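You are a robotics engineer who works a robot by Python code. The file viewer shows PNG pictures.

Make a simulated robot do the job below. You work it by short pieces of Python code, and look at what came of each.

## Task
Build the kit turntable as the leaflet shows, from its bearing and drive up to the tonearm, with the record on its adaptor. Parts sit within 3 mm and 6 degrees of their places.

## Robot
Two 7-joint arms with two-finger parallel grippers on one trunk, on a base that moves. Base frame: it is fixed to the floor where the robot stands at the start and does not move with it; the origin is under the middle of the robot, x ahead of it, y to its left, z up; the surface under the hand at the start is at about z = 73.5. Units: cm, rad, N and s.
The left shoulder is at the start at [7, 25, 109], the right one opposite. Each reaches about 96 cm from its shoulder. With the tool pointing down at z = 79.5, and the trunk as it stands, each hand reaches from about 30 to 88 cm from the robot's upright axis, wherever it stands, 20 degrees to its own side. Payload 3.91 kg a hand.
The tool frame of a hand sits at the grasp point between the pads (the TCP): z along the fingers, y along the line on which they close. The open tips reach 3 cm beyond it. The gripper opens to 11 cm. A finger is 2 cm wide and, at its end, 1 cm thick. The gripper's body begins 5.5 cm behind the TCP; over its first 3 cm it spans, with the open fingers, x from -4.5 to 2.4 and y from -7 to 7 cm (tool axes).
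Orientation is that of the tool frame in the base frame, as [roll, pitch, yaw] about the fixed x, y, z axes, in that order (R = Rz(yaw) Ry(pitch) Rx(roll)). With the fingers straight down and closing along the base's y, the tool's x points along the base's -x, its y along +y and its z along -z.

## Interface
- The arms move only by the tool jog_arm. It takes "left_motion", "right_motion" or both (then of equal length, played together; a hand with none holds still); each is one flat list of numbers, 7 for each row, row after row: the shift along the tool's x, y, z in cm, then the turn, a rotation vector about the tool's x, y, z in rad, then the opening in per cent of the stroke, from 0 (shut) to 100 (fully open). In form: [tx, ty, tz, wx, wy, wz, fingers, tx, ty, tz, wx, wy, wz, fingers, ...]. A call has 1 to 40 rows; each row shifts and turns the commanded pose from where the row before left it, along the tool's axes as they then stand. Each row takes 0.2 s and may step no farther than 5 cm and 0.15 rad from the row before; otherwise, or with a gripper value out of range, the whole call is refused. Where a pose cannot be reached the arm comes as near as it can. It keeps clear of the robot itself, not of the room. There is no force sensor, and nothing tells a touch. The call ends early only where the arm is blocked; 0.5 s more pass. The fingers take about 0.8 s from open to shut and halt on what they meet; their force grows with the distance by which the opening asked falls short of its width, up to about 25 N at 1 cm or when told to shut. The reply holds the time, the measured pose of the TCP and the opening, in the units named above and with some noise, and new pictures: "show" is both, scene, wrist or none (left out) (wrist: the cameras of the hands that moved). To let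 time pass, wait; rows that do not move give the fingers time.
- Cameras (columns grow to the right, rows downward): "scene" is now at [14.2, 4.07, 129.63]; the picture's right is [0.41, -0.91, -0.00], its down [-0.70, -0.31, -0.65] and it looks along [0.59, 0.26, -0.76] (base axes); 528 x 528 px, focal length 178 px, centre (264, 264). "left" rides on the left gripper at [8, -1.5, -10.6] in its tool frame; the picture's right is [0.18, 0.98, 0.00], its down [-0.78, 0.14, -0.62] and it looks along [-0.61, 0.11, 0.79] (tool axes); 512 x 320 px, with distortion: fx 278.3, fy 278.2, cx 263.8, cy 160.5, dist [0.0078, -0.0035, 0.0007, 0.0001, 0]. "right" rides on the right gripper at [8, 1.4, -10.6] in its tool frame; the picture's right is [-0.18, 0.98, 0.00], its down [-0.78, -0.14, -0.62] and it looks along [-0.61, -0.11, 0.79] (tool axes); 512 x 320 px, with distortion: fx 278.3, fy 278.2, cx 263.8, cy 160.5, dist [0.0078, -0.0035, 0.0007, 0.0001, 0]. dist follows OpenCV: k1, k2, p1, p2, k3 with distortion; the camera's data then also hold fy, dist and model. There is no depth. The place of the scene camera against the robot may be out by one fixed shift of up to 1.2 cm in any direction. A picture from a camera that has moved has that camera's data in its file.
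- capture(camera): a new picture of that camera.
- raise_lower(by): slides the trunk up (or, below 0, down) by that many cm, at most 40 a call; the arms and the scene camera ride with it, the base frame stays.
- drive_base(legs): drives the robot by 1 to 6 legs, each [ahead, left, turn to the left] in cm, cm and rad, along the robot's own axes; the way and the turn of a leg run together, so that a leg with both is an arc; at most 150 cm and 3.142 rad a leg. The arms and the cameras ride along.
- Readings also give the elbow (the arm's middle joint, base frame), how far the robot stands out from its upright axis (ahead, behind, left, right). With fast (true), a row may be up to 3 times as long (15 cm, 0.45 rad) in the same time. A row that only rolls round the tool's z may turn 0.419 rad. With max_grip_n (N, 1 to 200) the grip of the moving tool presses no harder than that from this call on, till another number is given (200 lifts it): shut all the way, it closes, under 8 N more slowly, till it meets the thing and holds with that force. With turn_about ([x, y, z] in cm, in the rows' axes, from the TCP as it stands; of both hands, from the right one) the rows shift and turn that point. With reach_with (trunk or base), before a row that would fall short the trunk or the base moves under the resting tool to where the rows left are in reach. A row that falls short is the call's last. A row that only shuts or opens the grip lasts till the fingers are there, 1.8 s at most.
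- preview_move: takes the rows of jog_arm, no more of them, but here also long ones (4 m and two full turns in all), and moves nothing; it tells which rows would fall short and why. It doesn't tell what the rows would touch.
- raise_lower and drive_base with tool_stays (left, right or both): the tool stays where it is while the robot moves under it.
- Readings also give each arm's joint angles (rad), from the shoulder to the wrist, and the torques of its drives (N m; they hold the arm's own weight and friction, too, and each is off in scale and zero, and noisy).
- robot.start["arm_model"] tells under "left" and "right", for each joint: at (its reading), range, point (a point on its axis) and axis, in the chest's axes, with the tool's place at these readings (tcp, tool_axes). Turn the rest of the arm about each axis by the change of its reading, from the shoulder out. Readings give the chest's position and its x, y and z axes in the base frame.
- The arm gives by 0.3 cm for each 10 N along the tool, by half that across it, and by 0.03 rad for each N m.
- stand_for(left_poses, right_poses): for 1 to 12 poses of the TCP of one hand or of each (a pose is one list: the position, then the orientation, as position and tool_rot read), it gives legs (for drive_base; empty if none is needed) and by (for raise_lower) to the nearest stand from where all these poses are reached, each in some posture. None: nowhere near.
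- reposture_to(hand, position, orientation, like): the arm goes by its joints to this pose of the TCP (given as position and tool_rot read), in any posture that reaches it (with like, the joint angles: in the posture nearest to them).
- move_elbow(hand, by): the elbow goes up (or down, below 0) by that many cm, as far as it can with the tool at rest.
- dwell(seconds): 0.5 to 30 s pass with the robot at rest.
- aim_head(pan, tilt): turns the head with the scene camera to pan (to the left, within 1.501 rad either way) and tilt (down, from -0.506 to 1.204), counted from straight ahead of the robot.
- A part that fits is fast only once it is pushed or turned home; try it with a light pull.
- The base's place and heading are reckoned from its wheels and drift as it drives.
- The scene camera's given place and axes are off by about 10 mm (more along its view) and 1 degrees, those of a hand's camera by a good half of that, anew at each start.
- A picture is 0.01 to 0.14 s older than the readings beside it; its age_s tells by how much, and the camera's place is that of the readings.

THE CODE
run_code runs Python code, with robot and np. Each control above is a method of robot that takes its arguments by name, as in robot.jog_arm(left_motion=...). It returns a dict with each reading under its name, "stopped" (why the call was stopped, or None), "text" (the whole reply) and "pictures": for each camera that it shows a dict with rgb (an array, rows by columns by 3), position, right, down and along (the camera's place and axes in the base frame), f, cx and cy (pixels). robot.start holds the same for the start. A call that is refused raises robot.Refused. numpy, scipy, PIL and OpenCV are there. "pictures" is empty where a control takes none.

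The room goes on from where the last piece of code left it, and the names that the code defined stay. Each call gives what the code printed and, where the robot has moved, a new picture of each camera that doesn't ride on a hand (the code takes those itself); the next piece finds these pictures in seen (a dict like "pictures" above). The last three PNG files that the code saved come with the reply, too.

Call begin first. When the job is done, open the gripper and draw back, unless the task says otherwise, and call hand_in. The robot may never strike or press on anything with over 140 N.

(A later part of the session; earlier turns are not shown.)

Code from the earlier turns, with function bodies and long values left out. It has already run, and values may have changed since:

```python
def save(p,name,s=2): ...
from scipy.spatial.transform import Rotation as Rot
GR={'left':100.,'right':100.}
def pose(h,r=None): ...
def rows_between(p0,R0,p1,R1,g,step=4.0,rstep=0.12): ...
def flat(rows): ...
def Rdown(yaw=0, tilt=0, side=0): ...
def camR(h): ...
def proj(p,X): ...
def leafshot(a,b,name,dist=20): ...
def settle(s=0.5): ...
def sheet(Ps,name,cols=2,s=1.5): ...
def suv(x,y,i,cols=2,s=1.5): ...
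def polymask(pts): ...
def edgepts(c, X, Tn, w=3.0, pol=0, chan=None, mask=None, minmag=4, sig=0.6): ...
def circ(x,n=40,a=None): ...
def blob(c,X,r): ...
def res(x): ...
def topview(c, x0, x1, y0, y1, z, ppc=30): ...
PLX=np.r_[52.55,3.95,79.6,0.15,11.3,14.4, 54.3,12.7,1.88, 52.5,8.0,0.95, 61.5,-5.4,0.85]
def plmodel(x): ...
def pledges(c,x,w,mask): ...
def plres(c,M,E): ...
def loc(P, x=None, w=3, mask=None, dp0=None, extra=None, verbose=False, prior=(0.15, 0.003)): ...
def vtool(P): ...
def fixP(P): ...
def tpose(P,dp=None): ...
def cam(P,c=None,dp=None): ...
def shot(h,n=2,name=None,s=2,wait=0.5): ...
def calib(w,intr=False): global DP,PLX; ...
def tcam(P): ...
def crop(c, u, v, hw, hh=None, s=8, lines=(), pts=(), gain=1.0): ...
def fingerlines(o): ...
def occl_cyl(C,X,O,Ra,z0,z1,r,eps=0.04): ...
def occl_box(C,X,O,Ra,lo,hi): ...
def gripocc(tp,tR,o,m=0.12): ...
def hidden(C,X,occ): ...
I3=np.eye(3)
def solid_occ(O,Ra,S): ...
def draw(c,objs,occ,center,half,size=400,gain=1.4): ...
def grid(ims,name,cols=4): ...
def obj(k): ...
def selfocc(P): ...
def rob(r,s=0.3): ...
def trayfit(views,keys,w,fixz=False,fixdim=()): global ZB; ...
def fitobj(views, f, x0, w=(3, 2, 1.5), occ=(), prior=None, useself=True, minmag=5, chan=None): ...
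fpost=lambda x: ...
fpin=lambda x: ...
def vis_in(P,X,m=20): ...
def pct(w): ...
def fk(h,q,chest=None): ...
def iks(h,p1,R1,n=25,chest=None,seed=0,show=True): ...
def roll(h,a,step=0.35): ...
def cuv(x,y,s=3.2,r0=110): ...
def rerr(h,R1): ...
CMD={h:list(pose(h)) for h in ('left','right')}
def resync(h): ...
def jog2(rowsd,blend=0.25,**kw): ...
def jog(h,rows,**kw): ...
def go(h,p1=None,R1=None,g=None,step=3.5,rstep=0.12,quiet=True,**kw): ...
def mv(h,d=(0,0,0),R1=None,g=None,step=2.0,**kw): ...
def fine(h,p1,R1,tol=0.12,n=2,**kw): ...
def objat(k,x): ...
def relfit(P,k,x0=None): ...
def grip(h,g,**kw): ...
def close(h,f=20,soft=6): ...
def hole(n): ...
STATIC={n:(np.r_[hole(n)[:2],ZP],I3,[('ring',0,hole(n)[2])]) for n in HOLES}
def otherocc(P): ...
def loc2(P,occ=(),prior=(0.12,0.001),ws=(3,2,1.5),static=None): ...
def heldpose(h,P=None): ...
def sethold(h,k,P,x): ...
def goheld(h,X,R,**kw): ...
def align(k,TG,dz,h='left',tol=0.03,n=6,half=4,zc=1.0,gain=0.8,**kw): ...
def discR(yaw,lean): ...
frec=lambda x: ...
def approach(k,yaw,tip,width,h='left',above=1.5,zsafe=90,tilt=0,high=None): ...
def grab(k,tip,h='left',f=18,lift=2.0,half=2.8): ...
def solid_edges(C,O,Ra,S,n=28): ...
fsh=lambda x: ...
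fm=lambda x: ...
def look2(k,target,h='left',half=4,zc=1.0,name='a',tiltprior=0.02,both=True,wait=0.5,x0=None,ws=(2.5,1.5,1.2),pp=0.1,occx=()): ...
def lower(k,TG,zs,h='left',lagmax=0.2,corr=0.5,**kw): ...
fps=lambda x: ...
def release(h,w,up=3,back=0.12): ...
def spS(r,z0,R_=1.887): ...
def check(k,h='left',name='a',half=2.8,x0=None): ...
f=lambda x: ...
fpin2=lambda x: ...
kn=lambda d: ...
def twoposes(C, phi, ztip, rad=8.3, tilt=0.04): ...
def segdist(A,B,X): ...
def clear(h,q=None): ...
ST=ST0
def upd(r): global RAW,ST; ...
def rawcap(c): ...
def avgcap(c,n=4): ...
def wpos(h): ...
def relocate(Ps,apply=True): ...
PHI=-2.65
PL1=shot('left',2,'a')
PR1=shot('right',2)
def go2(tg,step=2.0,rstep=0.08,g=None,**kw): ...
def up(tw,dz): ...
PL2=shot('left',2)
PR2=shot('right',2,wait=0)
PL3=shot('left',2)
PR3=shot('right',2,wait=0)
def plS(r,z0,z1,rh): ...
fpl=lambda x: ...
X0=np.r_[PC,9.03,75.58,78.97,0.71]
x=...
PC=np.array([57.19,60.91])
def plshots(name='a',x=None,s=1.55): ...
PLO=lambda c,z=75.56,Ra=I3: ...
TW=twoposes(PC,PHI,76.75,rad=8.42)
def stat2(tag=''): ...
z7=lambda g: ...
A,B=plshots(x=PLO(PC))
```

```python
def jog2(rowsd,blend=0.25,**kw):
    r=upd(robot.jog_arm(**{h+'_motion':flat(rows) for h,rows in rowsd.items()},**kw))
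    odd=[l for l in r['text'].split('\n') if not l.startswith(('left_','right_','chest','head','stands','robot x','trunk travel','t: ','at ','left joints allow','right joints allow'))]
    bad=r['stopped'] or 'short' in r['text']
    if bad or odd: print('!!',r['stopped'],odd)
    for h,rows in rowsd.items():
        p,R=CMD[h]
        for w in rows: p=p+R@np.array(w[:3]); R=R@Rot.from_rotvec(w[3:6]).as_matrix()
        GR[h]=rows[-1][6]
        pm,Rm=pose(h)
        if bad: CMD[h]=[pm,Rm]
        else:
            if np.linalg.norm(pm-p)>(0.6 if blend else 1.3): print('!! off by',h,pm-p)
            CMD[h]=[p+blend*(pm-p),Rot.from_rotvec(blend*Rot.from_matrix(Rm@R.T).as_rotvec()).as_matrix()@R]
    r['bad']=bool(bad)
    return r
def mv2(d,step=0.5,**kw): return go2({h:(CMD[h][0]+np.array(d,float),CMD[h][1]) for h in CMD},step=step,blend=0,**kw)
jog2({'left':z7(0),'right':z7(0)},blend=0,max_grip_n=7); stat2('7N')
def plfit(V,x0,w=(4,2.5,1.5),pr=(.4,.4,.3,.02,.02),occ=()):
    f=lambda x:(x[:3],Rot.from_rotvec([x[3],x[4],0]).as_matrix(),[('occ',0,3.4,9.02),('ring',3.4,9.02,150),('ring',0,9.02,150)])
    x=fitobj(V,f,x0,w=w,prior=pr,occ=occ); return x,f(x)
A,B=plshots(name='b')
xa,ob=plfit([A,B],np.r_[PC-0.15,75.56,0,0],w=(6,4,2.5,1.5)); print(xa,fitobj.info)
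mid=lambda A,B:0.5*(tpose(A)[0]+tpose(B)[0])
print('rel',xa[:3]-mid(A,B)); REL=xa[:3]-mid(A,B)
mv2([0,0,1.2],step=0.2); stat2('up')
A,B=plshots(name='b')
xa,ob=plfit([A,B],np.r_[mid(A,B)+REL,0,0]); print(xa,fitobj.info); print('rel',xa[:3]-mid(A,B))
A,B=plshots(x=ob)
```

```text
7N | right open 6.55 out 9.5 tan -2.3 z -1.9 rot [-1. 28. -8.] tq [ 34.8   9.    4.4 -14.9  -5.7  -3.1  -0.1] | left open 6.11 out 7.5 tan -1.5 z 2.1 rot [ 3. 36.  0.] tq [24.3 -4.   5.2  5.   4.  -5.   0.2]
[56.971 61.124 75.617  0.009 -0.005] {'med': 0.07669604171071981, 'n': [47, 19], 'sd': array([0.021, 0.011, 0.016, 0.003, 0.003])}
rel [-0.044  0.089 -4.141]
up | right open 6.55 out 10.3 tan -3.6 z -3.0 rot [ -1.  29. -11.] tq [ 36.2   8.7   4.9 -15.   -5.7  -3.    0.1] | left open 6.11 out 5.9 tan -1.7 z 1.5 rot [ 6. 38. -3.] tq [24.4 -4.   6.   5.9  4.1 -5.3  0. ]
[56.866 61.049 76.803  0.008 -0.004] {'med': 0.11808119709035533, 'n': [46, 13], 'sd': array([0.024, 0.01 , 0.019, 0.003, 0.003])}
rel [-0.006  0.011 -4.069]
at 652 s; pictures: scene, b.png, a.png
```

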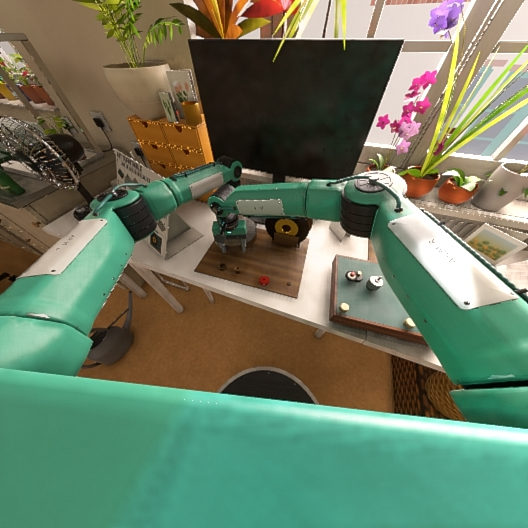

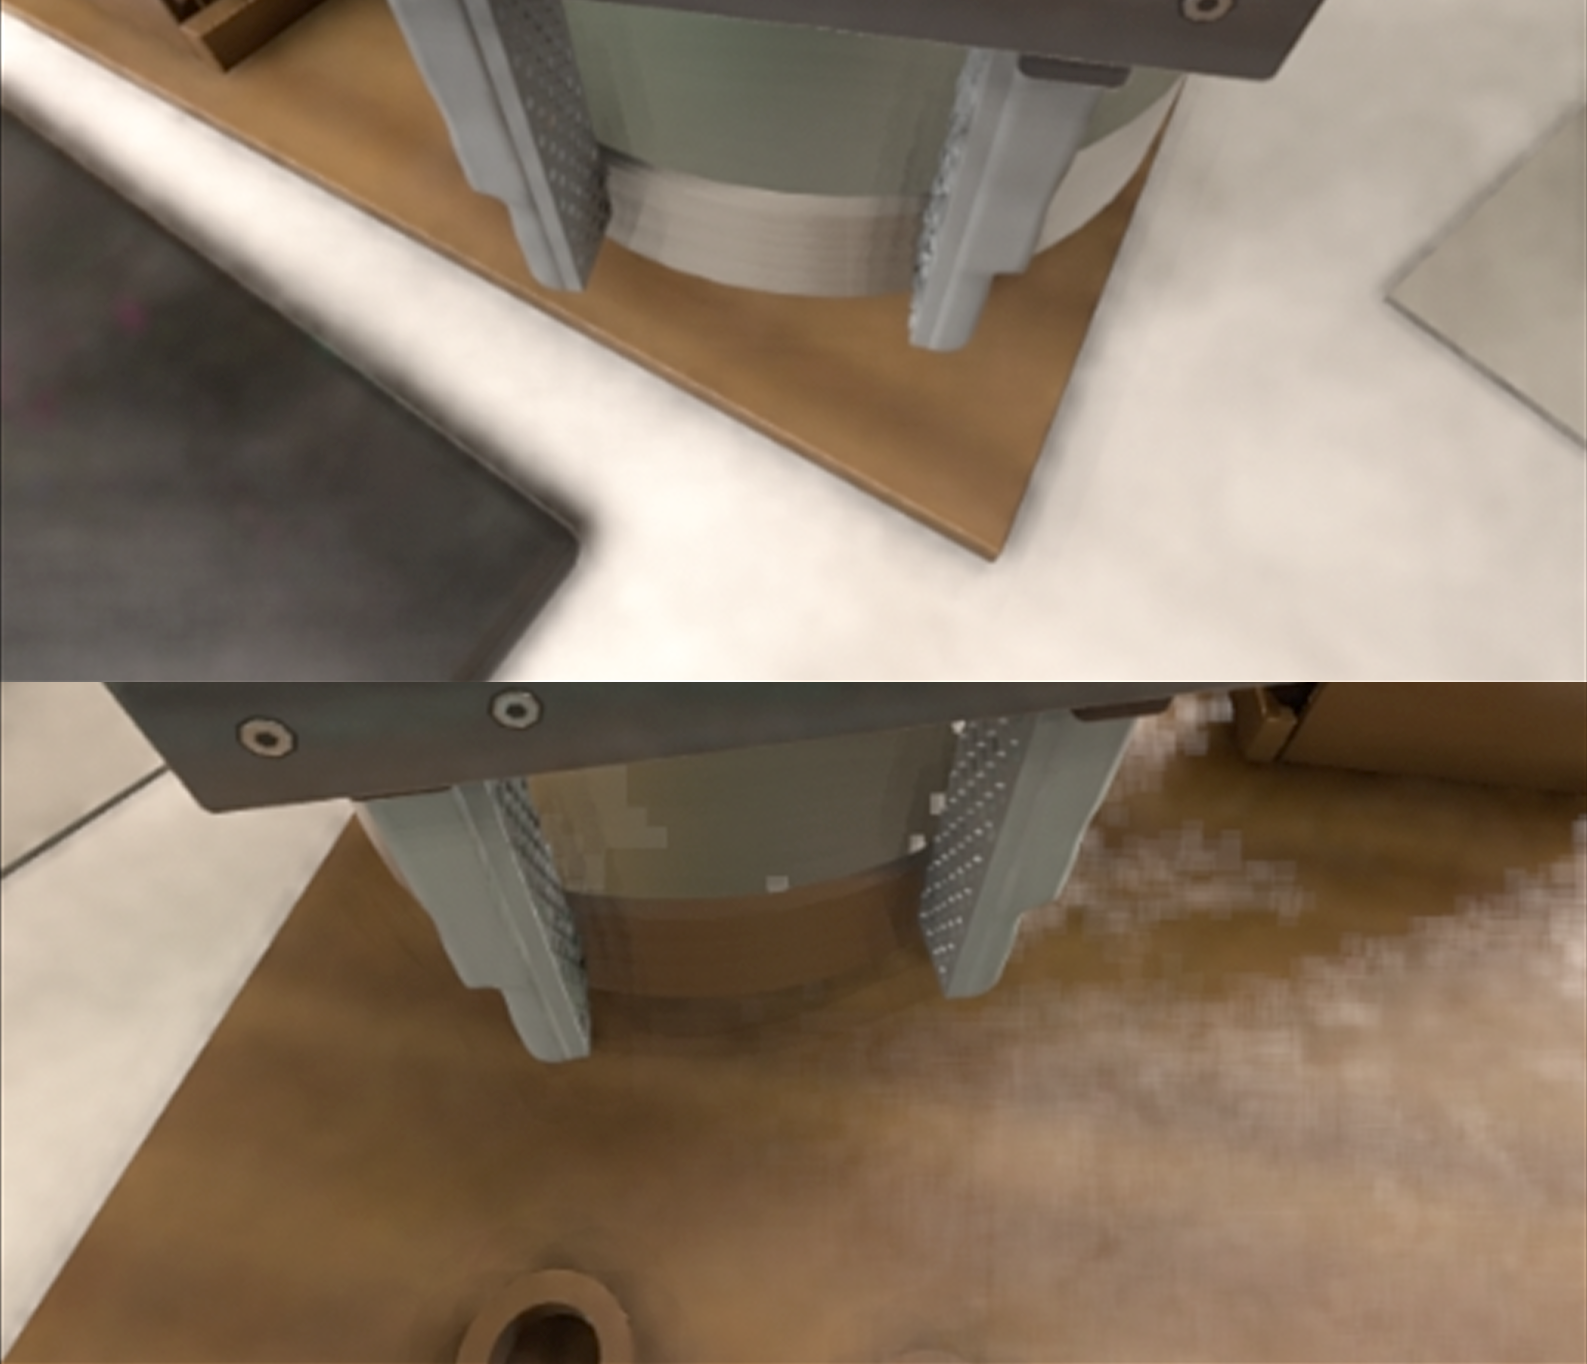

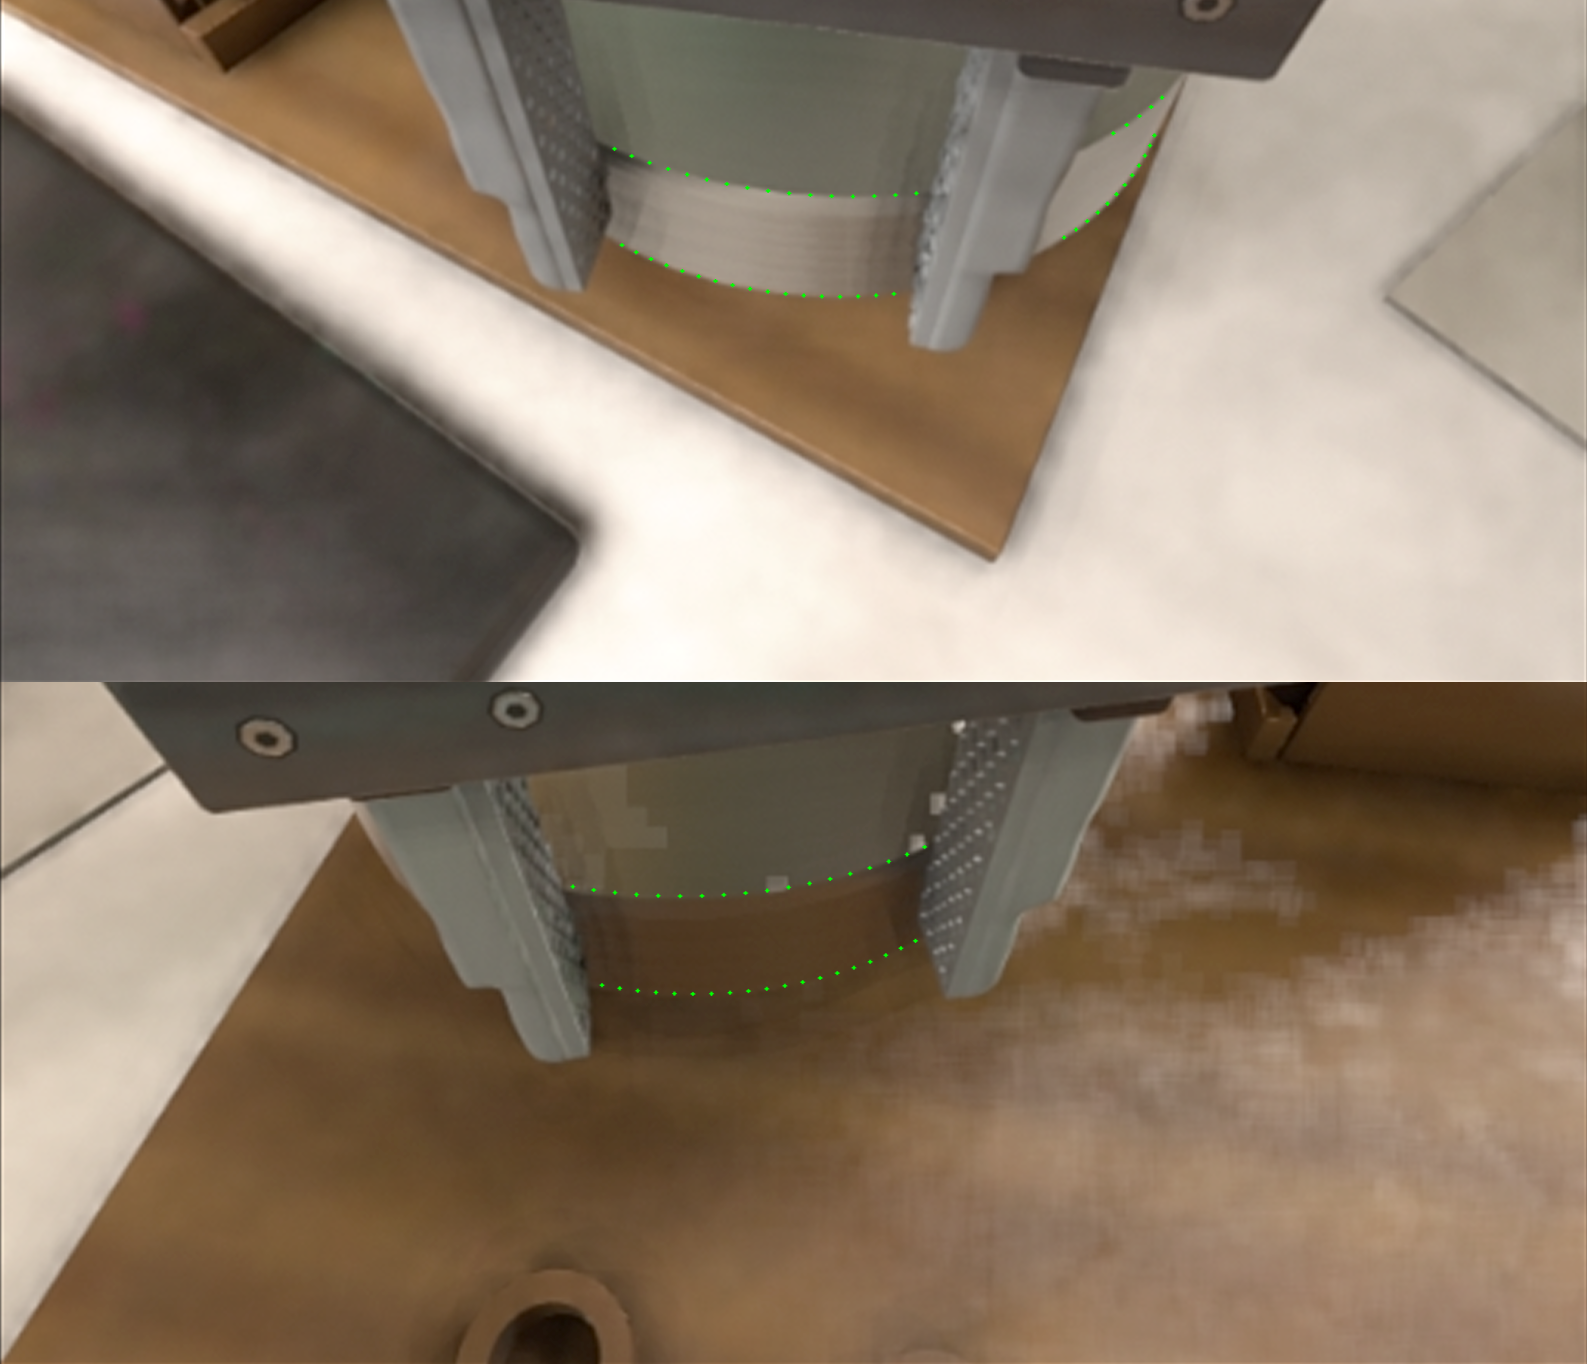

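```python
mv2([0,0,3.6],step=0.4); stat2('up')
def rows2(ds,step):
    rows={}
    for h in CMD:
        R=CMD[h][1]; rr=[]
        for d in ds:
            d=np.array(d,float); n=int(np.ceil(np.linalg.norm(d)/step)); rr+=[list(R.T@d/n)+[0,0,0,0]]*n
        rows[h+'_motion']=flat(rr)
    return rows
cur=mid(shot('left',1),shot('right',1,wait=0))+REL; print(cur)
WP=[np.array(w) for w in ([47,57,84],[47,30,87.7],[52.5,8,87.7],[52.5,8,80.4])]
ds=np.diff([cur]+WP,axis=0); print(ds)
print(robot.preview_move(**rows2(ds,3))['text'])
A,B=plshots(s=1.0)
```

```text
up | right open 6.55 out 10.1 tan -3.0 z -3.6 rot [  1.  33. -11.] tq [ 35.2  10.7   5.2 -16.   -5.9  -3.1  -0. ] | left open 6.09 out 6.9 tan -1.5 z 0.5 rot [-1. 35. -3.] tq [25.2 -5.   6.4  7.   4.3 -5.4  0. ]
[56.9   61.123 80.256]
[[ -9.9    -4.123   3.744]
 [  0.    -27.      3.7  ]
 [  5.5   -22.      0.   ]
 [  0.      0.     -7.3  ]]
left hand would fall short: row 22 (row 22: joint 2 at its end (1 is at the shoulder); short by 1.9 cm and 0.0 rad; no clear posture reaches the last pose from here; it does with the base 0.0 cm ahead and -10.0 to the left; it does with the tool turned by [-0.07, -0.244, 0.0] rad about the base axes; with reach_with the robot looks for a place from which the rows are in reach)
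at 663 s; pictures: scene, a.png
```

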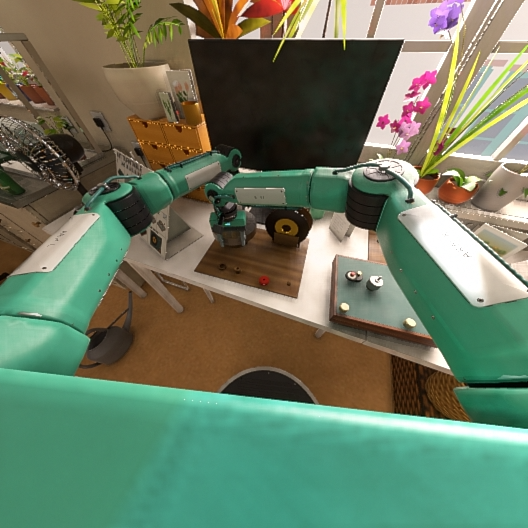

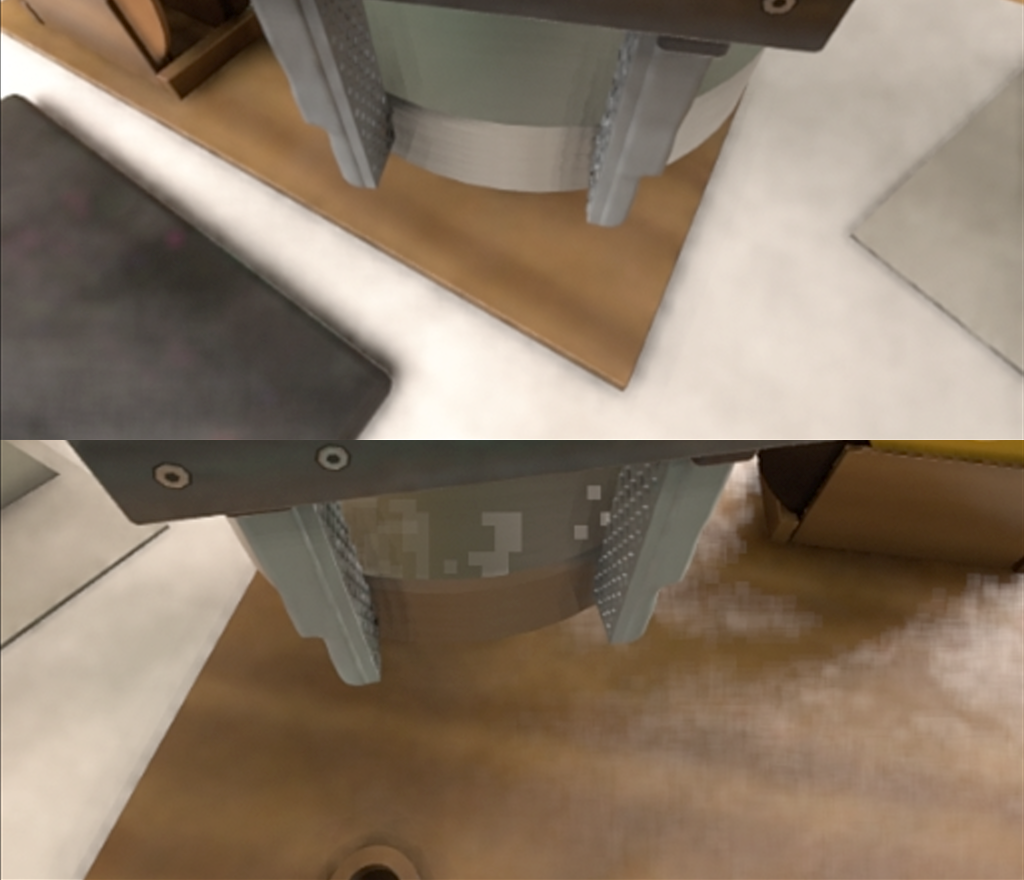

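```python
def rigid(tw,c0,c1,a,ax=(0,0,1)):
    Q=Rot.from_rotvec(np.array(ax,float)*a).as_matrix()
    return {h:(np.array(c1)+Q@(tw[h][0]-c0),Q@tw[h][1]) for h in tw}
def path2(keys,step,rstep=0.05):
    # keys: list of (centre shift, yaw turn), cumulative from the present commanded poses
    tw0={h:(CMD[h][0].copy(),CMD[h][1].copy()) for h in CMD}; c0=0.5*(tw0['left'][0]+tw0['right'][0])
    rows={h:[] for h in CMD}; last=tw0; d0=np.zeros(3); a0=0
    for d,a in keys:
        d=np.array(d,float); n=int(np.ceil(max(np.linalg.norm(d-d0)/step,abs(a-a0)/rstep,1)))
        for i in range(1,n+1):
            tw=rigid(tw0,c0,c0+d0+(d-d0)*i/n,a0+(a-a0)*i/n)
            for h in tw:
                p,R=last[h]; rows[h].append(list(R.T@(tw[h][0]-p))+list(Rot.from_matrix(R.T@tw[h][1]).as_rotvec())+[GR[h]])
            last=tw
        d0,a0=d,a
    return rows,last
for a in (0.25,0.35,0.45,0.55):
    keys=[(WP[0]-cur,0),(WP[1]-cur,a*0.4),(WP[2]-cur+[0.5,-0.5,0],a),(WP[3]-cur+[0.5,-0.5,-0.5],a)]
    rows,last=path2(keys,3,0.1)
    print(a,robot.preview_move(**{h+'_motion':flat(rows[h]) for h in rows})['text'][:200])
    for h in last: print('    ',h,[q.round(2).tolist() for q in iks(h,*last[h],n=1,show=False)])
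```

```text
0.25 left hand would fall short: row 23 (row 23: joint 2 at its end (1 is at the shoulder); short by 0.9 cm and 0.0 rad; no clear posture reaches the last pose from here; it does with the base 0.0 cm ahead
     left []
     right [[1.38, 1.38, -1.57, 2.35, -1.75, 1.43, -2.55]]
0.35 every row is in reach
     left [[1.47, -0.38, -1.62, 0.9, 1.55, -1.5, -1.37]]
     right [[1.38, 1.4, -1.57, 2.33, -1.74, 1.42, -2.68]]
0.45 every row is in reach
     left [[1.48, -0.35, -1.63, 0.96, 1.55, -1.49, -1.24]]
     right [[1.39, 1.41, -1.58, 2.31, -1.73, 1.41, -2.81]]
0.55 every row is in reach
     left [[1.48, -0.33, -1.63, 1.01, 1.55, -1.48, -1.11]]
     right [[1.41, 1.41, -1.6, 2.29, -1.72, 1.41, -2.94]]
at 667 s; pictures: scene
```

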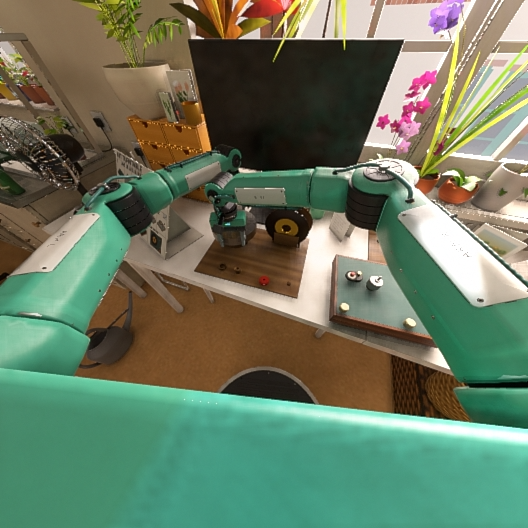

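```python
def carry(d,a=0,step=0.9):
    global PHI,REL
    rows,last=path2([(d,a)],step,0.015); n=len(rows['left'])
    for i in range(0,n,40):
        r=jog2({h:rows[h][i:i+40] for h in rows},blend=0)
        if r['bad']: raise RuntimeError('short')
    PHI+=a; REL=Rot.from_euler('z',a).apply(REL)
def holdcheck(name=None,s=1.0):
    stat2(); A=shot('left',2,wait=0); B=shot('right',2,wait=0)
    xa,ob=plfit([A,B],np.r_[mid(A,B)+REL,0,0]); print('  platter',xa,'rel',xa[:3]-mid(A,B),fitobj.info['n'],round(fitobj.info['med'],2))
    if name: 
        ims=[]
        for P in (A,B):
            c=cam(P); X,T=solid_edges(c['position'],*ob); ims.append(crop(c,255.5,110,256,110,s*2,pts=[X[~hidden(c['position'],X,solid_occ(*ob)+selfocc(P))]],gain=1.3))
        save(np.vstack(ims),name+'.png',1)
    return xa
REL=np.array([0,0.03,-4.09])
carry(WP[0]-cur); xa=holdcheck(); print(clear('left'))
assert abs(xa[2]-84)<0.5
carry(WP[1]-WP[0],0.2); xa=holdcheck('a'); print(ST['left_joint angles'],ST['right_joint angles'])
```

```text
| right open 6.55 out 10.3 tan -2.1 z -3.4 rot [  0.  30. -15.] tq [ 31.4  12.4   4.8 -16.2  -6.2  -0.9   0.2] | left open 6.12 out 7.0 tan -1.7 z 0.0 rot [ 1. 34. -9.] tq [23.6 -2.7  8.1  7.9  5.4 -3.6 -0.1]
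  platter [46.983 56.894 83.963 -0.     0.002] rel [-0.075  0.016 -4.158] [45, 30] 0.15
(np.float64(14.610146594382243), np.float64(28.232548850997645))
 | right open 6.54 out 9.6 tan 1.9 z -4.1 rot [  1.  34. -25.] tq [ 25.4  -1.2   8.8 -16.2  -6.1  -1.5   0.5] | left open 6.08 out 7.4 tan -0.2 z -2.7 rot [  1.  30. -18.] tq [ 23.  -11.7  11.4  10.5   6.4  -0.1  -0.3]
  platter [47.177 29.677 87.524 -0.002  0.008] rel [-0.08   0.028 -4.129] [47, 36] 0.13
[1.529, 0.185, -1.473, 1.503, 1.531, -1.656, -1.473] [1.892, 0.635, -1.864, 2.281, -1.445, 1.332, -1.911]
at 687 s; pictures: scene, a.png
```

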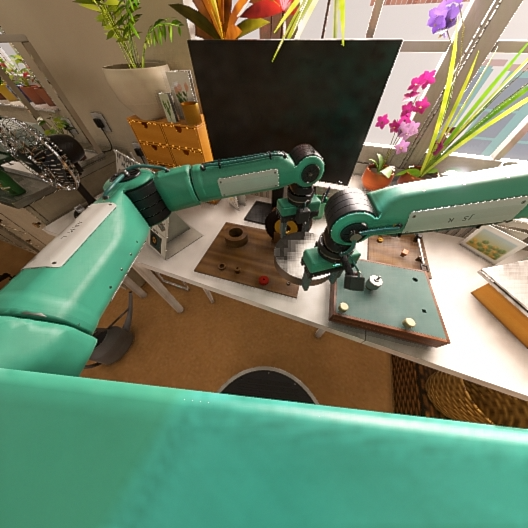

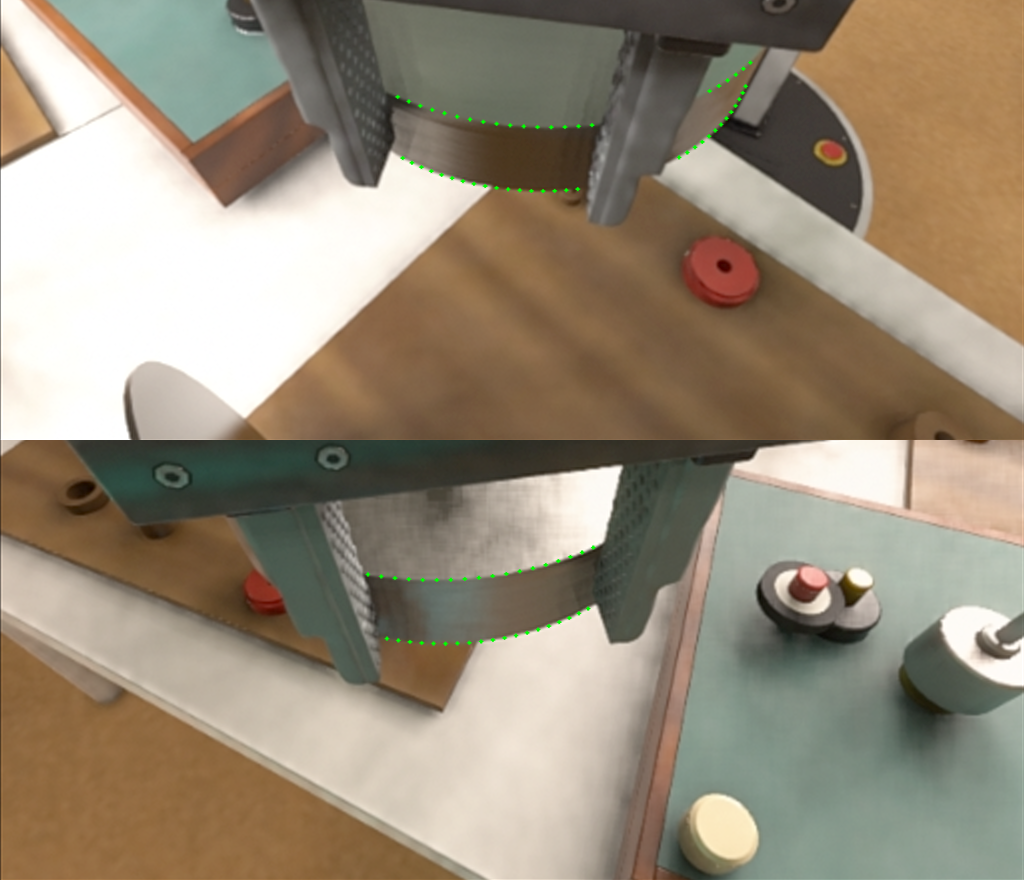

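```python
carry([52.55-xa[0],7.85-xa[1],0.2],0.27)
def plloc(name='a',s=1.2,extra=()):
    stat2(); A=shot('left',2,wait=0); B=shot('right',2,wait=0); x0=np.r_[mid(A,B)+REL,0,0]
    occ=[('c',x0[:3],I3,-0.1,3.5,9.25)]
    for P in (A,B): loc2(P,occ,prior=(0.1,0.001)); print('   loc',(P['dp']*[10,10,10,1e3,1e3,1e3]).round(1),round(P['res'],2),P['n'],'sd',(P['sd']*10).round(2))
    xa,ob=plfit([A,B],np.r_[mid(A,B)+REL,0,0]); print('  platter',xa,'rel',xa[:3]-mid(A,B),fitobj.info['n'],round(fitobj.info['med'],2),'sd',fitobj.info['sd'])
    ims=[]
    for P in (A,B):
        c=cam(P); oc=solid_occ(*ob)+selfocc(P); pts=[]
        for o_ in [ob,STATIC['knobA'],STATIC['knobB'],STATIC['pil']]:
            X,T=solid_edges(c['position'],*o_); X=X[~hidden(c['position'],X,oc+solid_occ(*o_))]
            if len(X): pts.append(X)
        pts.append(np.vstack([m[0] for m in plmodel(PLX)[:4]])); pts[-1]=pts[-1][~hidden(c['position'],pts[-1],oc)]
        ims.append(crop(c,255.5,110,256,110,s*2,pts=pts,gain=1.3))
    save(np.vstack(ims),name+'.png',1); plloc.V=(A,B)
    return xa
xa=plloc(); print(ST['left_joint angles'],ST['right_joint angles'])
```

```text
| right open 6.53 out 7.0 tan 2.0 z -4.6 rot [ -2.  35. -22.] tq [ 18.4 -14.   10.3  -6.7  -2.7  -5.9   0.4] | left open 6.08 out 9.5 tan 0.9 z -2.9 rot [  6.  33. -17.] tq [ 22.2 -21.6  12.8  10.5   6.1   2.   -0.2]
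   loc [-0.7  0.3 -0.7  0.  -0.3 -0. ] 0.08 200 sd [0.13 0.14 0.23]
   loc [-0.2 -0.1 -0.6  0.2  0.4 -1.3] 0.1 212 sd [0.11 0.12 0.13]
  platter [52.723  8.002 87.628  0.001  0.011] rel [-0.084  0.014 -4.118] [49, 32] 0.12 sd [0.026 0.013 0.007 0.002 0.003]
[1.532, -0.311, -1.48, 1.042, 1.494, -1.642, -1.171] [1.902, 1.398, -1.892, 2.342, -1.531, 1.531, -2.834]
at 699 s; pictures: scene, a.png
```

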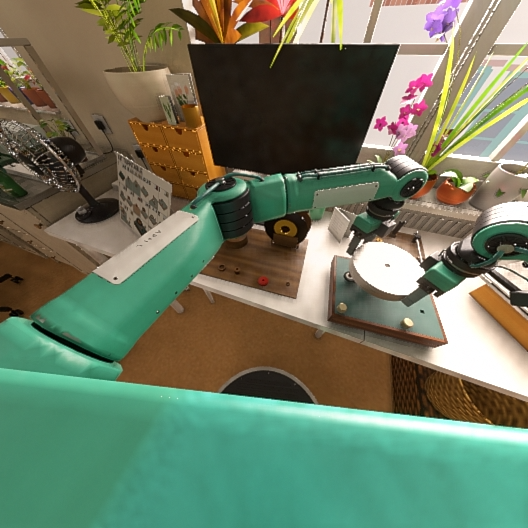

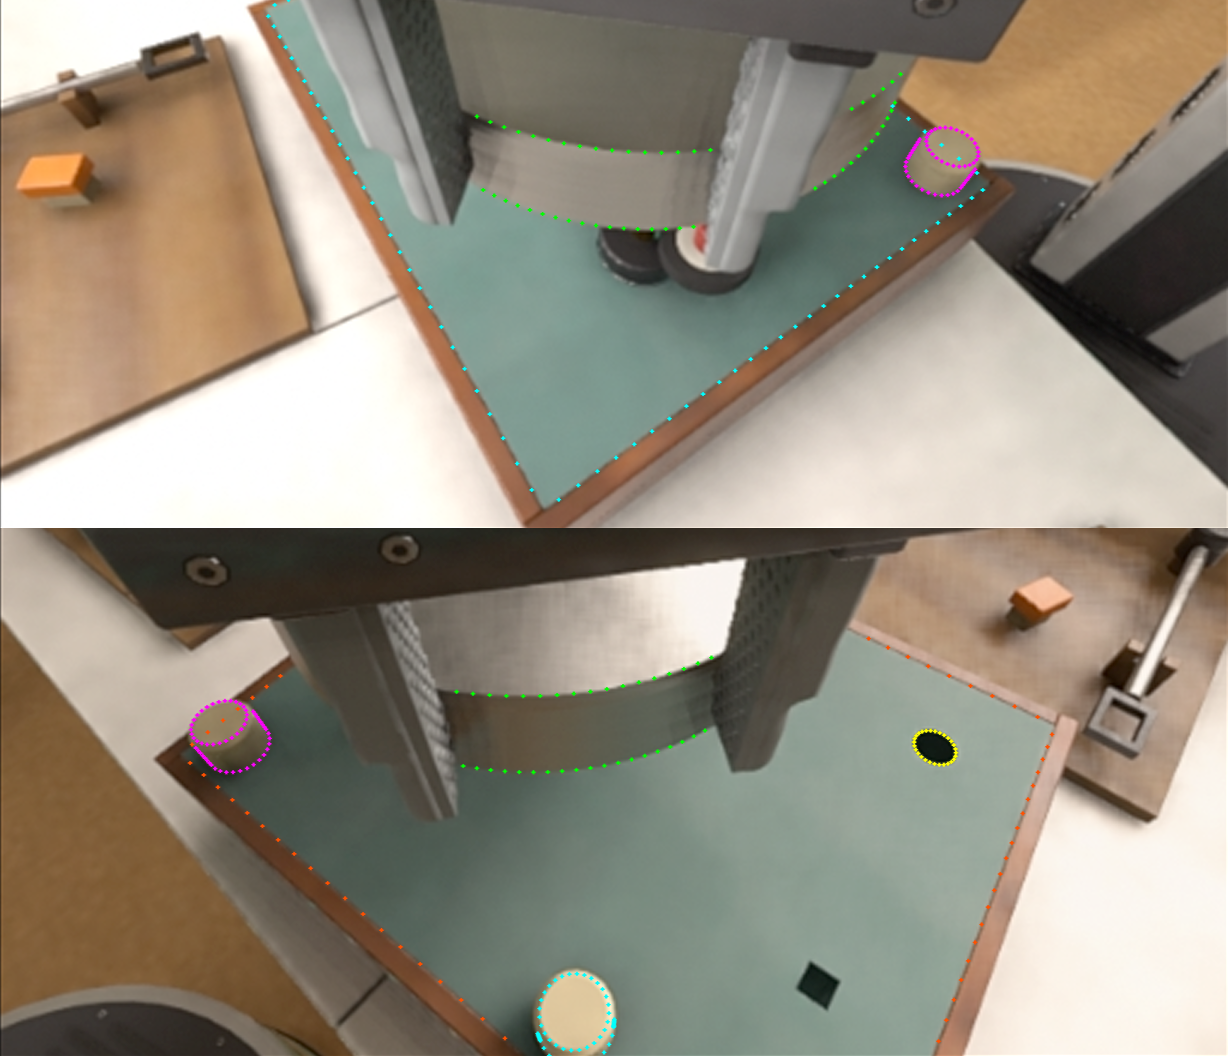

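```python
PT=np.array([52.53,7.88])
def pstep(z,corr=0.7,step=0.35):
    global xa
    e=PT-(xa[:2]+3.0*np.array([xa[4],-xa[3]])); carry([e[0]*corr,e[1]*corr,z-xa[2]],0,step); xa=plloc()
pstep(85.3); pstep(83.3)
```

```text
| right open 6.54 out 7.2 tan 2.3 z -4.6 rot [ -1.  33. -18.] tq [ 17.1 -11.8  11.   -5.9  -2.6  -5.6   0.4] | left open 6.08 out 9.6 tan 1.5 z -2.0 rot [  6.  36. -15.] tq [ 21.7 -20.5  13.   10.5   5.7   1.9  -0.2]
   loc [-1.3 -0.3 -0.4 -0.1  0.   0.4] 0.07 176 sd [0.12 0.11 0.22]
   loc [-0.5 -0.4 -0.4  0.8  1.3  0.8] 0.13 221 sd [0.09 0.1  0.11]
  platter [52.56   7.853 85.389  0.005  0.009] rel [-0.08   0.019 -4.104] [46, 26] 0.13 sd [0.026 0.013 0.007 0.003 0.003]
 | right open 6.54 out 6.8 tan 3.0 z -5.0 rot [ -3.  31. -21.] tq [ 17.9 -10.7  11.6  -5.4  -2.5  -5.2   0.5] | left open 6.08 out 9.2 tan 1.1 z -3.1 rot [  7.  32. -17.] tq [ 20.7 -20.3  11.9  10.6   5.4   1.6  -0.2]
   loc [-0.4  0.5 -0.6  0.1  0.   0.4] 0.06 134 sd [0.11 0.11 0.25]
   loc [-0.8 -0.1 -0.6 -0.4  0.1 -0. ] 0.13 205 sd [0.07 0.09 0.13]
  platter [52.553  7.919 83.194  0.001  0.011] rel [-0.088  0.011 -4.111] [40, 32] 0.09 sd [0.028 0.014 0.008 0.003 0.004]
at 713 s; pictures: scene, a.png
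```

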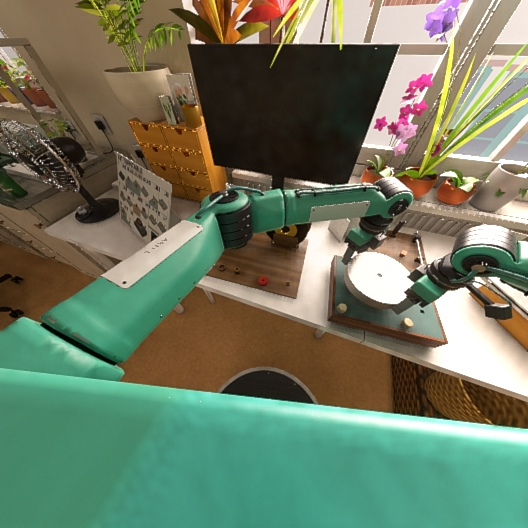

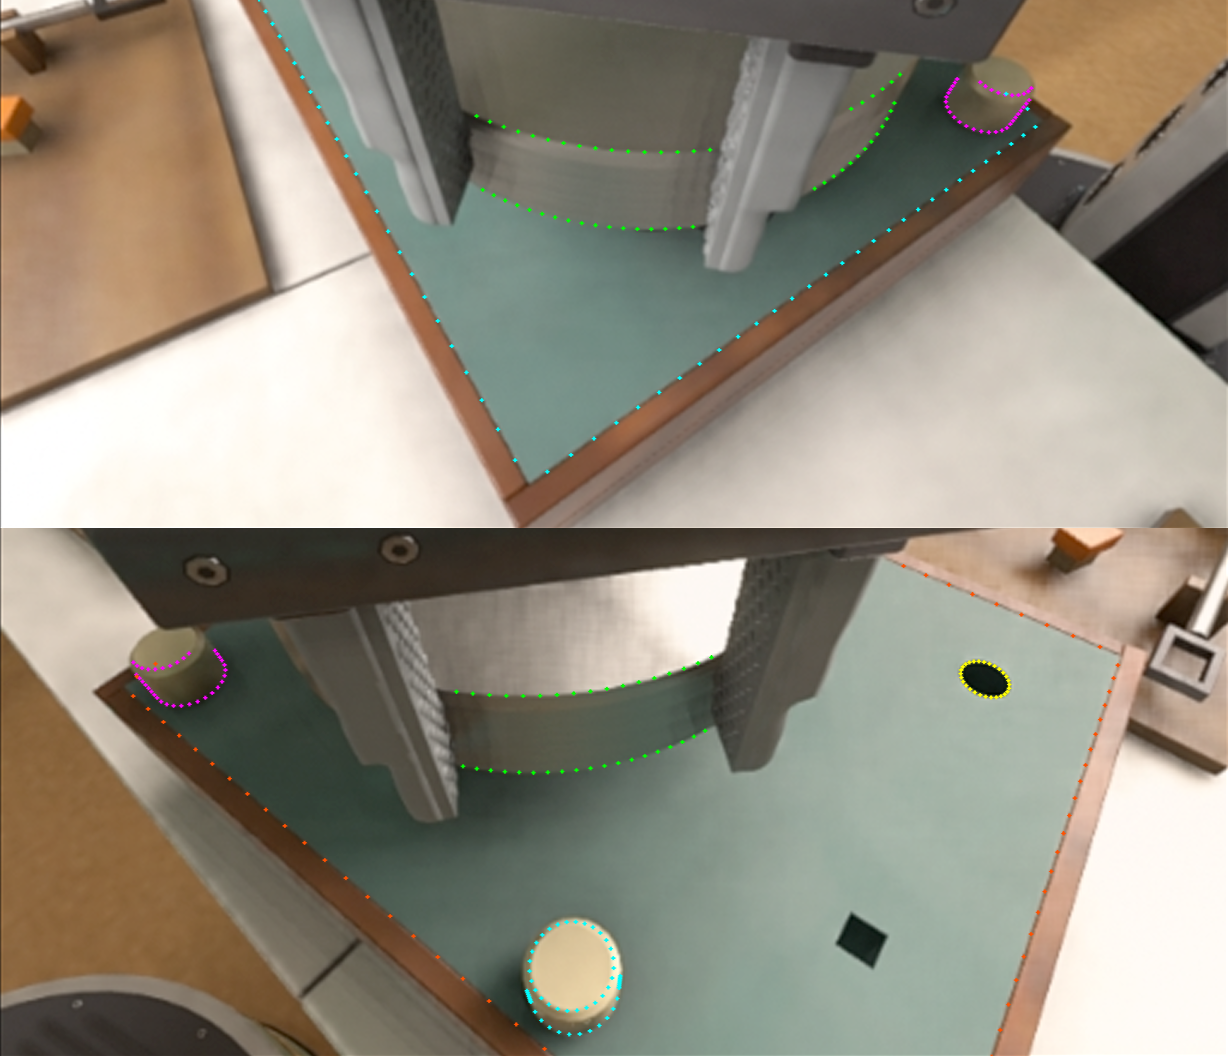

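```python
PT=np.array([52.53,7.98]); pstep(82.2,step=0.2)
if abs(xa[2]-82.2)<0.25: pstep(81.2,step=0.15)
p=rawcap('scene'); u,v=proj(p,[52.5,8,84])[0]; u,v=int(u),int(v); save(np.ascontiguousarray(p['rgb'][v-50:v+50,u-60:u+60]),'b.png',7)
```

```text
| right open 6.53 out 7.1 tan 2.1 z -5.0 rot [ -2.  34. -17.] tq [ 18.5 -11.   10.8  -4.4  -2.4  -5.4   0.3] | left open 6.08 out 9.4 tan 1.4 z -3.1 rot [  6.  36. -14.] tq [ 20.9 -21.3  12.6  10.    5.5   1.7  -0. ]
   loc [-0.2  0.2  0.1  0.   0.1 -0. ] 0.05 117 sd [0.1  0.11 0.3 ]
   loc [ 0.3  0.1 -0.2 -0.1 -0.1  0.1] 0.09 181 sd [0.06 0.08 0.17]
  platter [52.546  7.966 82.271  0.001  0.011] rel [-0.093 -0.001 -4.095] [38, 31] 0.1 sd [0.03  0.016 0.01  0.003 0.004]
 | right open 6.53 out 7.4 tan 1.8 z -4.3 rot [ -3.  34. -18.] tq [ 18.8 -11.3  12.4  -3.8  -2.5  -5.7   0.4] | left open 6.08 out 9.2 tan 1.3 z -1.9 rot [  6.  35. -12.] tq [ 20.3 -23.2  12.1  11.4   5.9   2.   -0.1]
   loc [-0.2  0.3 -0.8  0.  -0.   0.7] 0.07 105 sd [0.09 0.11 0.34]
   loc [ 0.4 -0.1 -0.6 -0.3  0.6 -0.8] 0.1 172 sd [0.06 0.07 0.17]
  platter [52.458  7.954 81.217  0.001  0.013] rel [-0.119 -0.001 -4.116] [32, 33] 0.12 sd [0.026 0.015 0.013 0.003 0.004]
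at 730 s; pictures: scene, a.png, b.png
```

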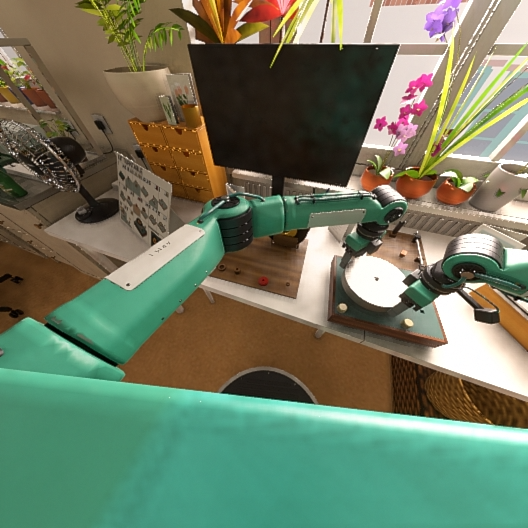

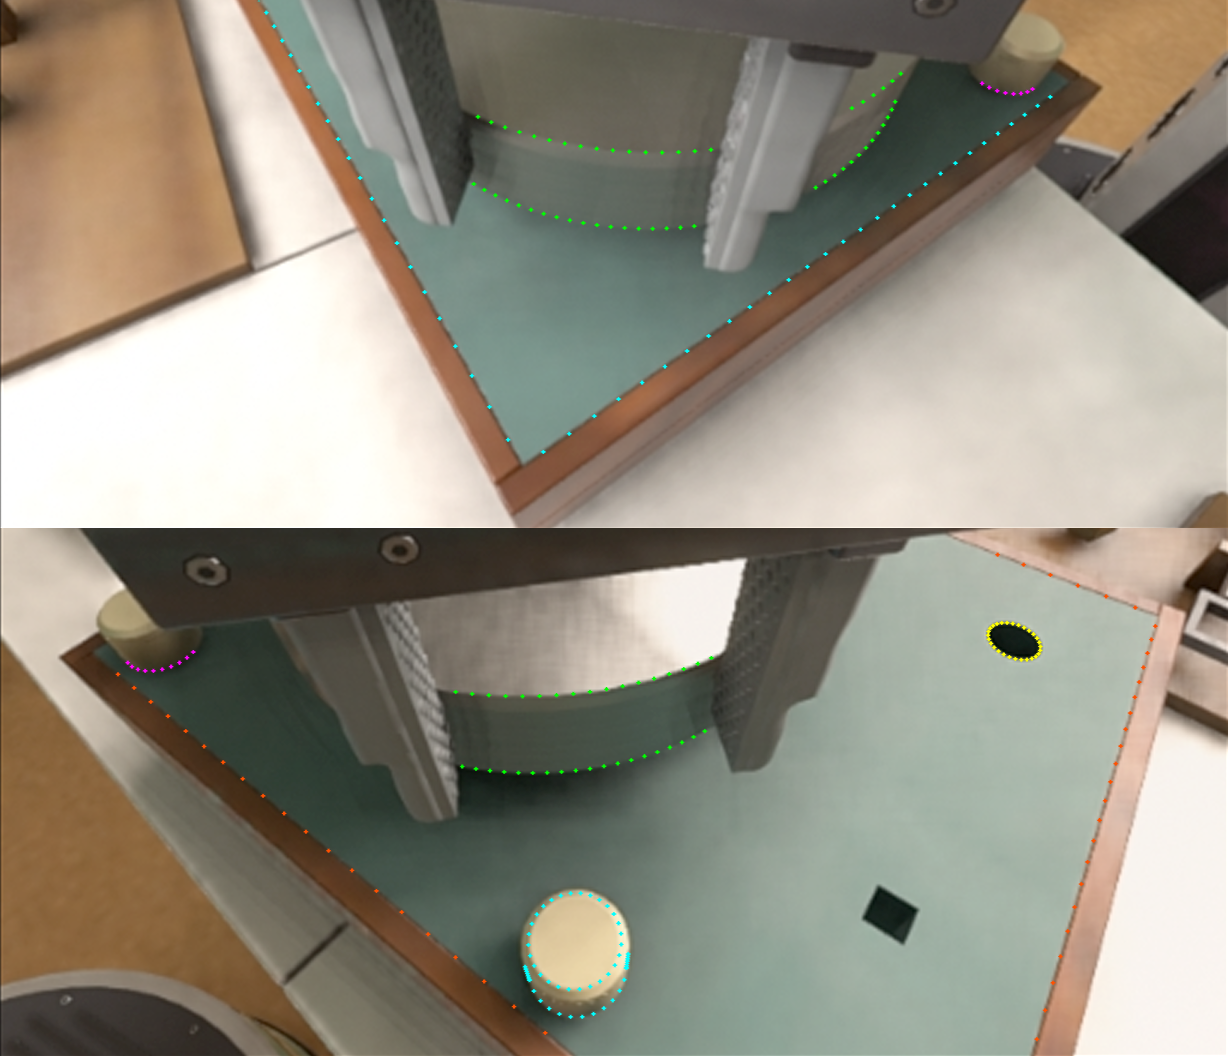

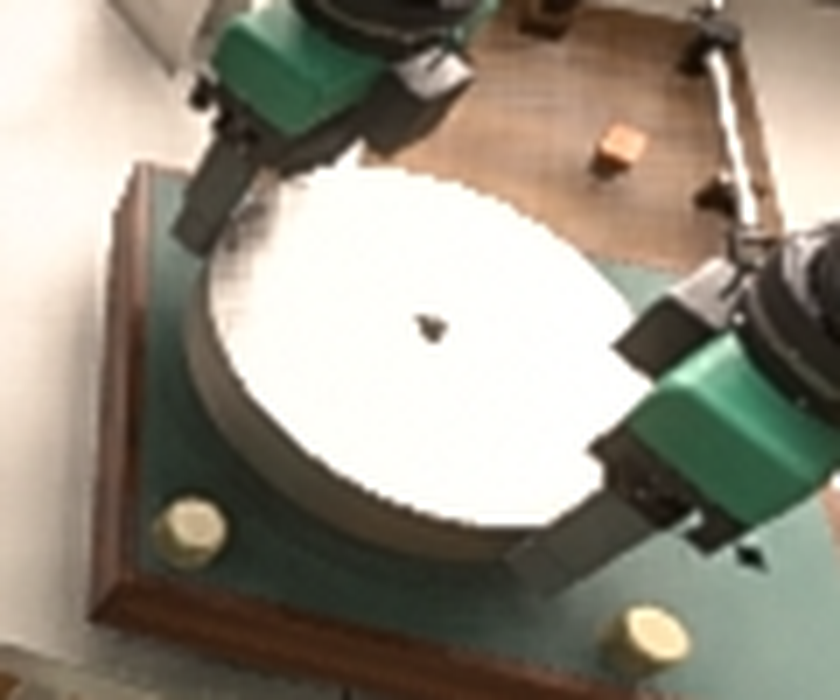

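```python
PT=np.array([52.54,7.92]); pstep(80.7,step=0.12)
if xa[2]<80.85: pstep(80.35,step=0.12)
```

```text
| right open 6.53 out 7.4 tan 2.6 z -3.6 rot [ -3.  34. -18.] tq [ 19.3 -11.   12.3  -3.9  -2.5  -5.8   0.4] | left open 6.08 out 9.0 tan 0.7 z -2.2 rot [  5.  37. -11.] tq [ 19.5 -22.9  11.9  10.7   5.8   1.9  -0.1]
   loc [ 0.4 -0.2  0.  -0.   0.1  1.2] 0.08 92 sd [0.09 0.25 0.97]
   loc [-0.3  0.1 -1.1 -0.2  0.6 -0.9] 0.1 170 sd [0.06 0.07 0.16]
  platter [52.494  7.909 80.725  0.001  0.012] rel [-0.117 -0.    -4.123] [25, 34] 0.12 sd [0.027 0.017 0.016 0.003 0.004]
 | right open 6.53 out 6.7 tan 3.1 z -1.9 rot [ -3.  34. -22.] tq [ 18.9 -10.6  10.8  -4.6  -2.6  -5.8   0.5] | left open 6.08 out 10.1 tan 0.5 z -0.6 rot [  7.  34. -16.] tq [ 18.  -22.2  10.7  10.8   5.9   1.9  -0.1]
   loc [ 0.  -0.   0.   0.  -0.  -0.1] 0.06 90 sd [0.09 0.26 0.97]
   loc [-0.6  0.5 -1.1 -0.1  0.2 -1.7] 0.11 165 sd [0.06 0.07 0.17]
  platter [52.527  7.993 80.513 -0.001  0.012] rel [-0.119 -0.016 -4.127] [21, 34] 0.1 sd [0.029 0.019 0.018 0.003 0.004]
at 744 s; pictures: scene, a.png
```

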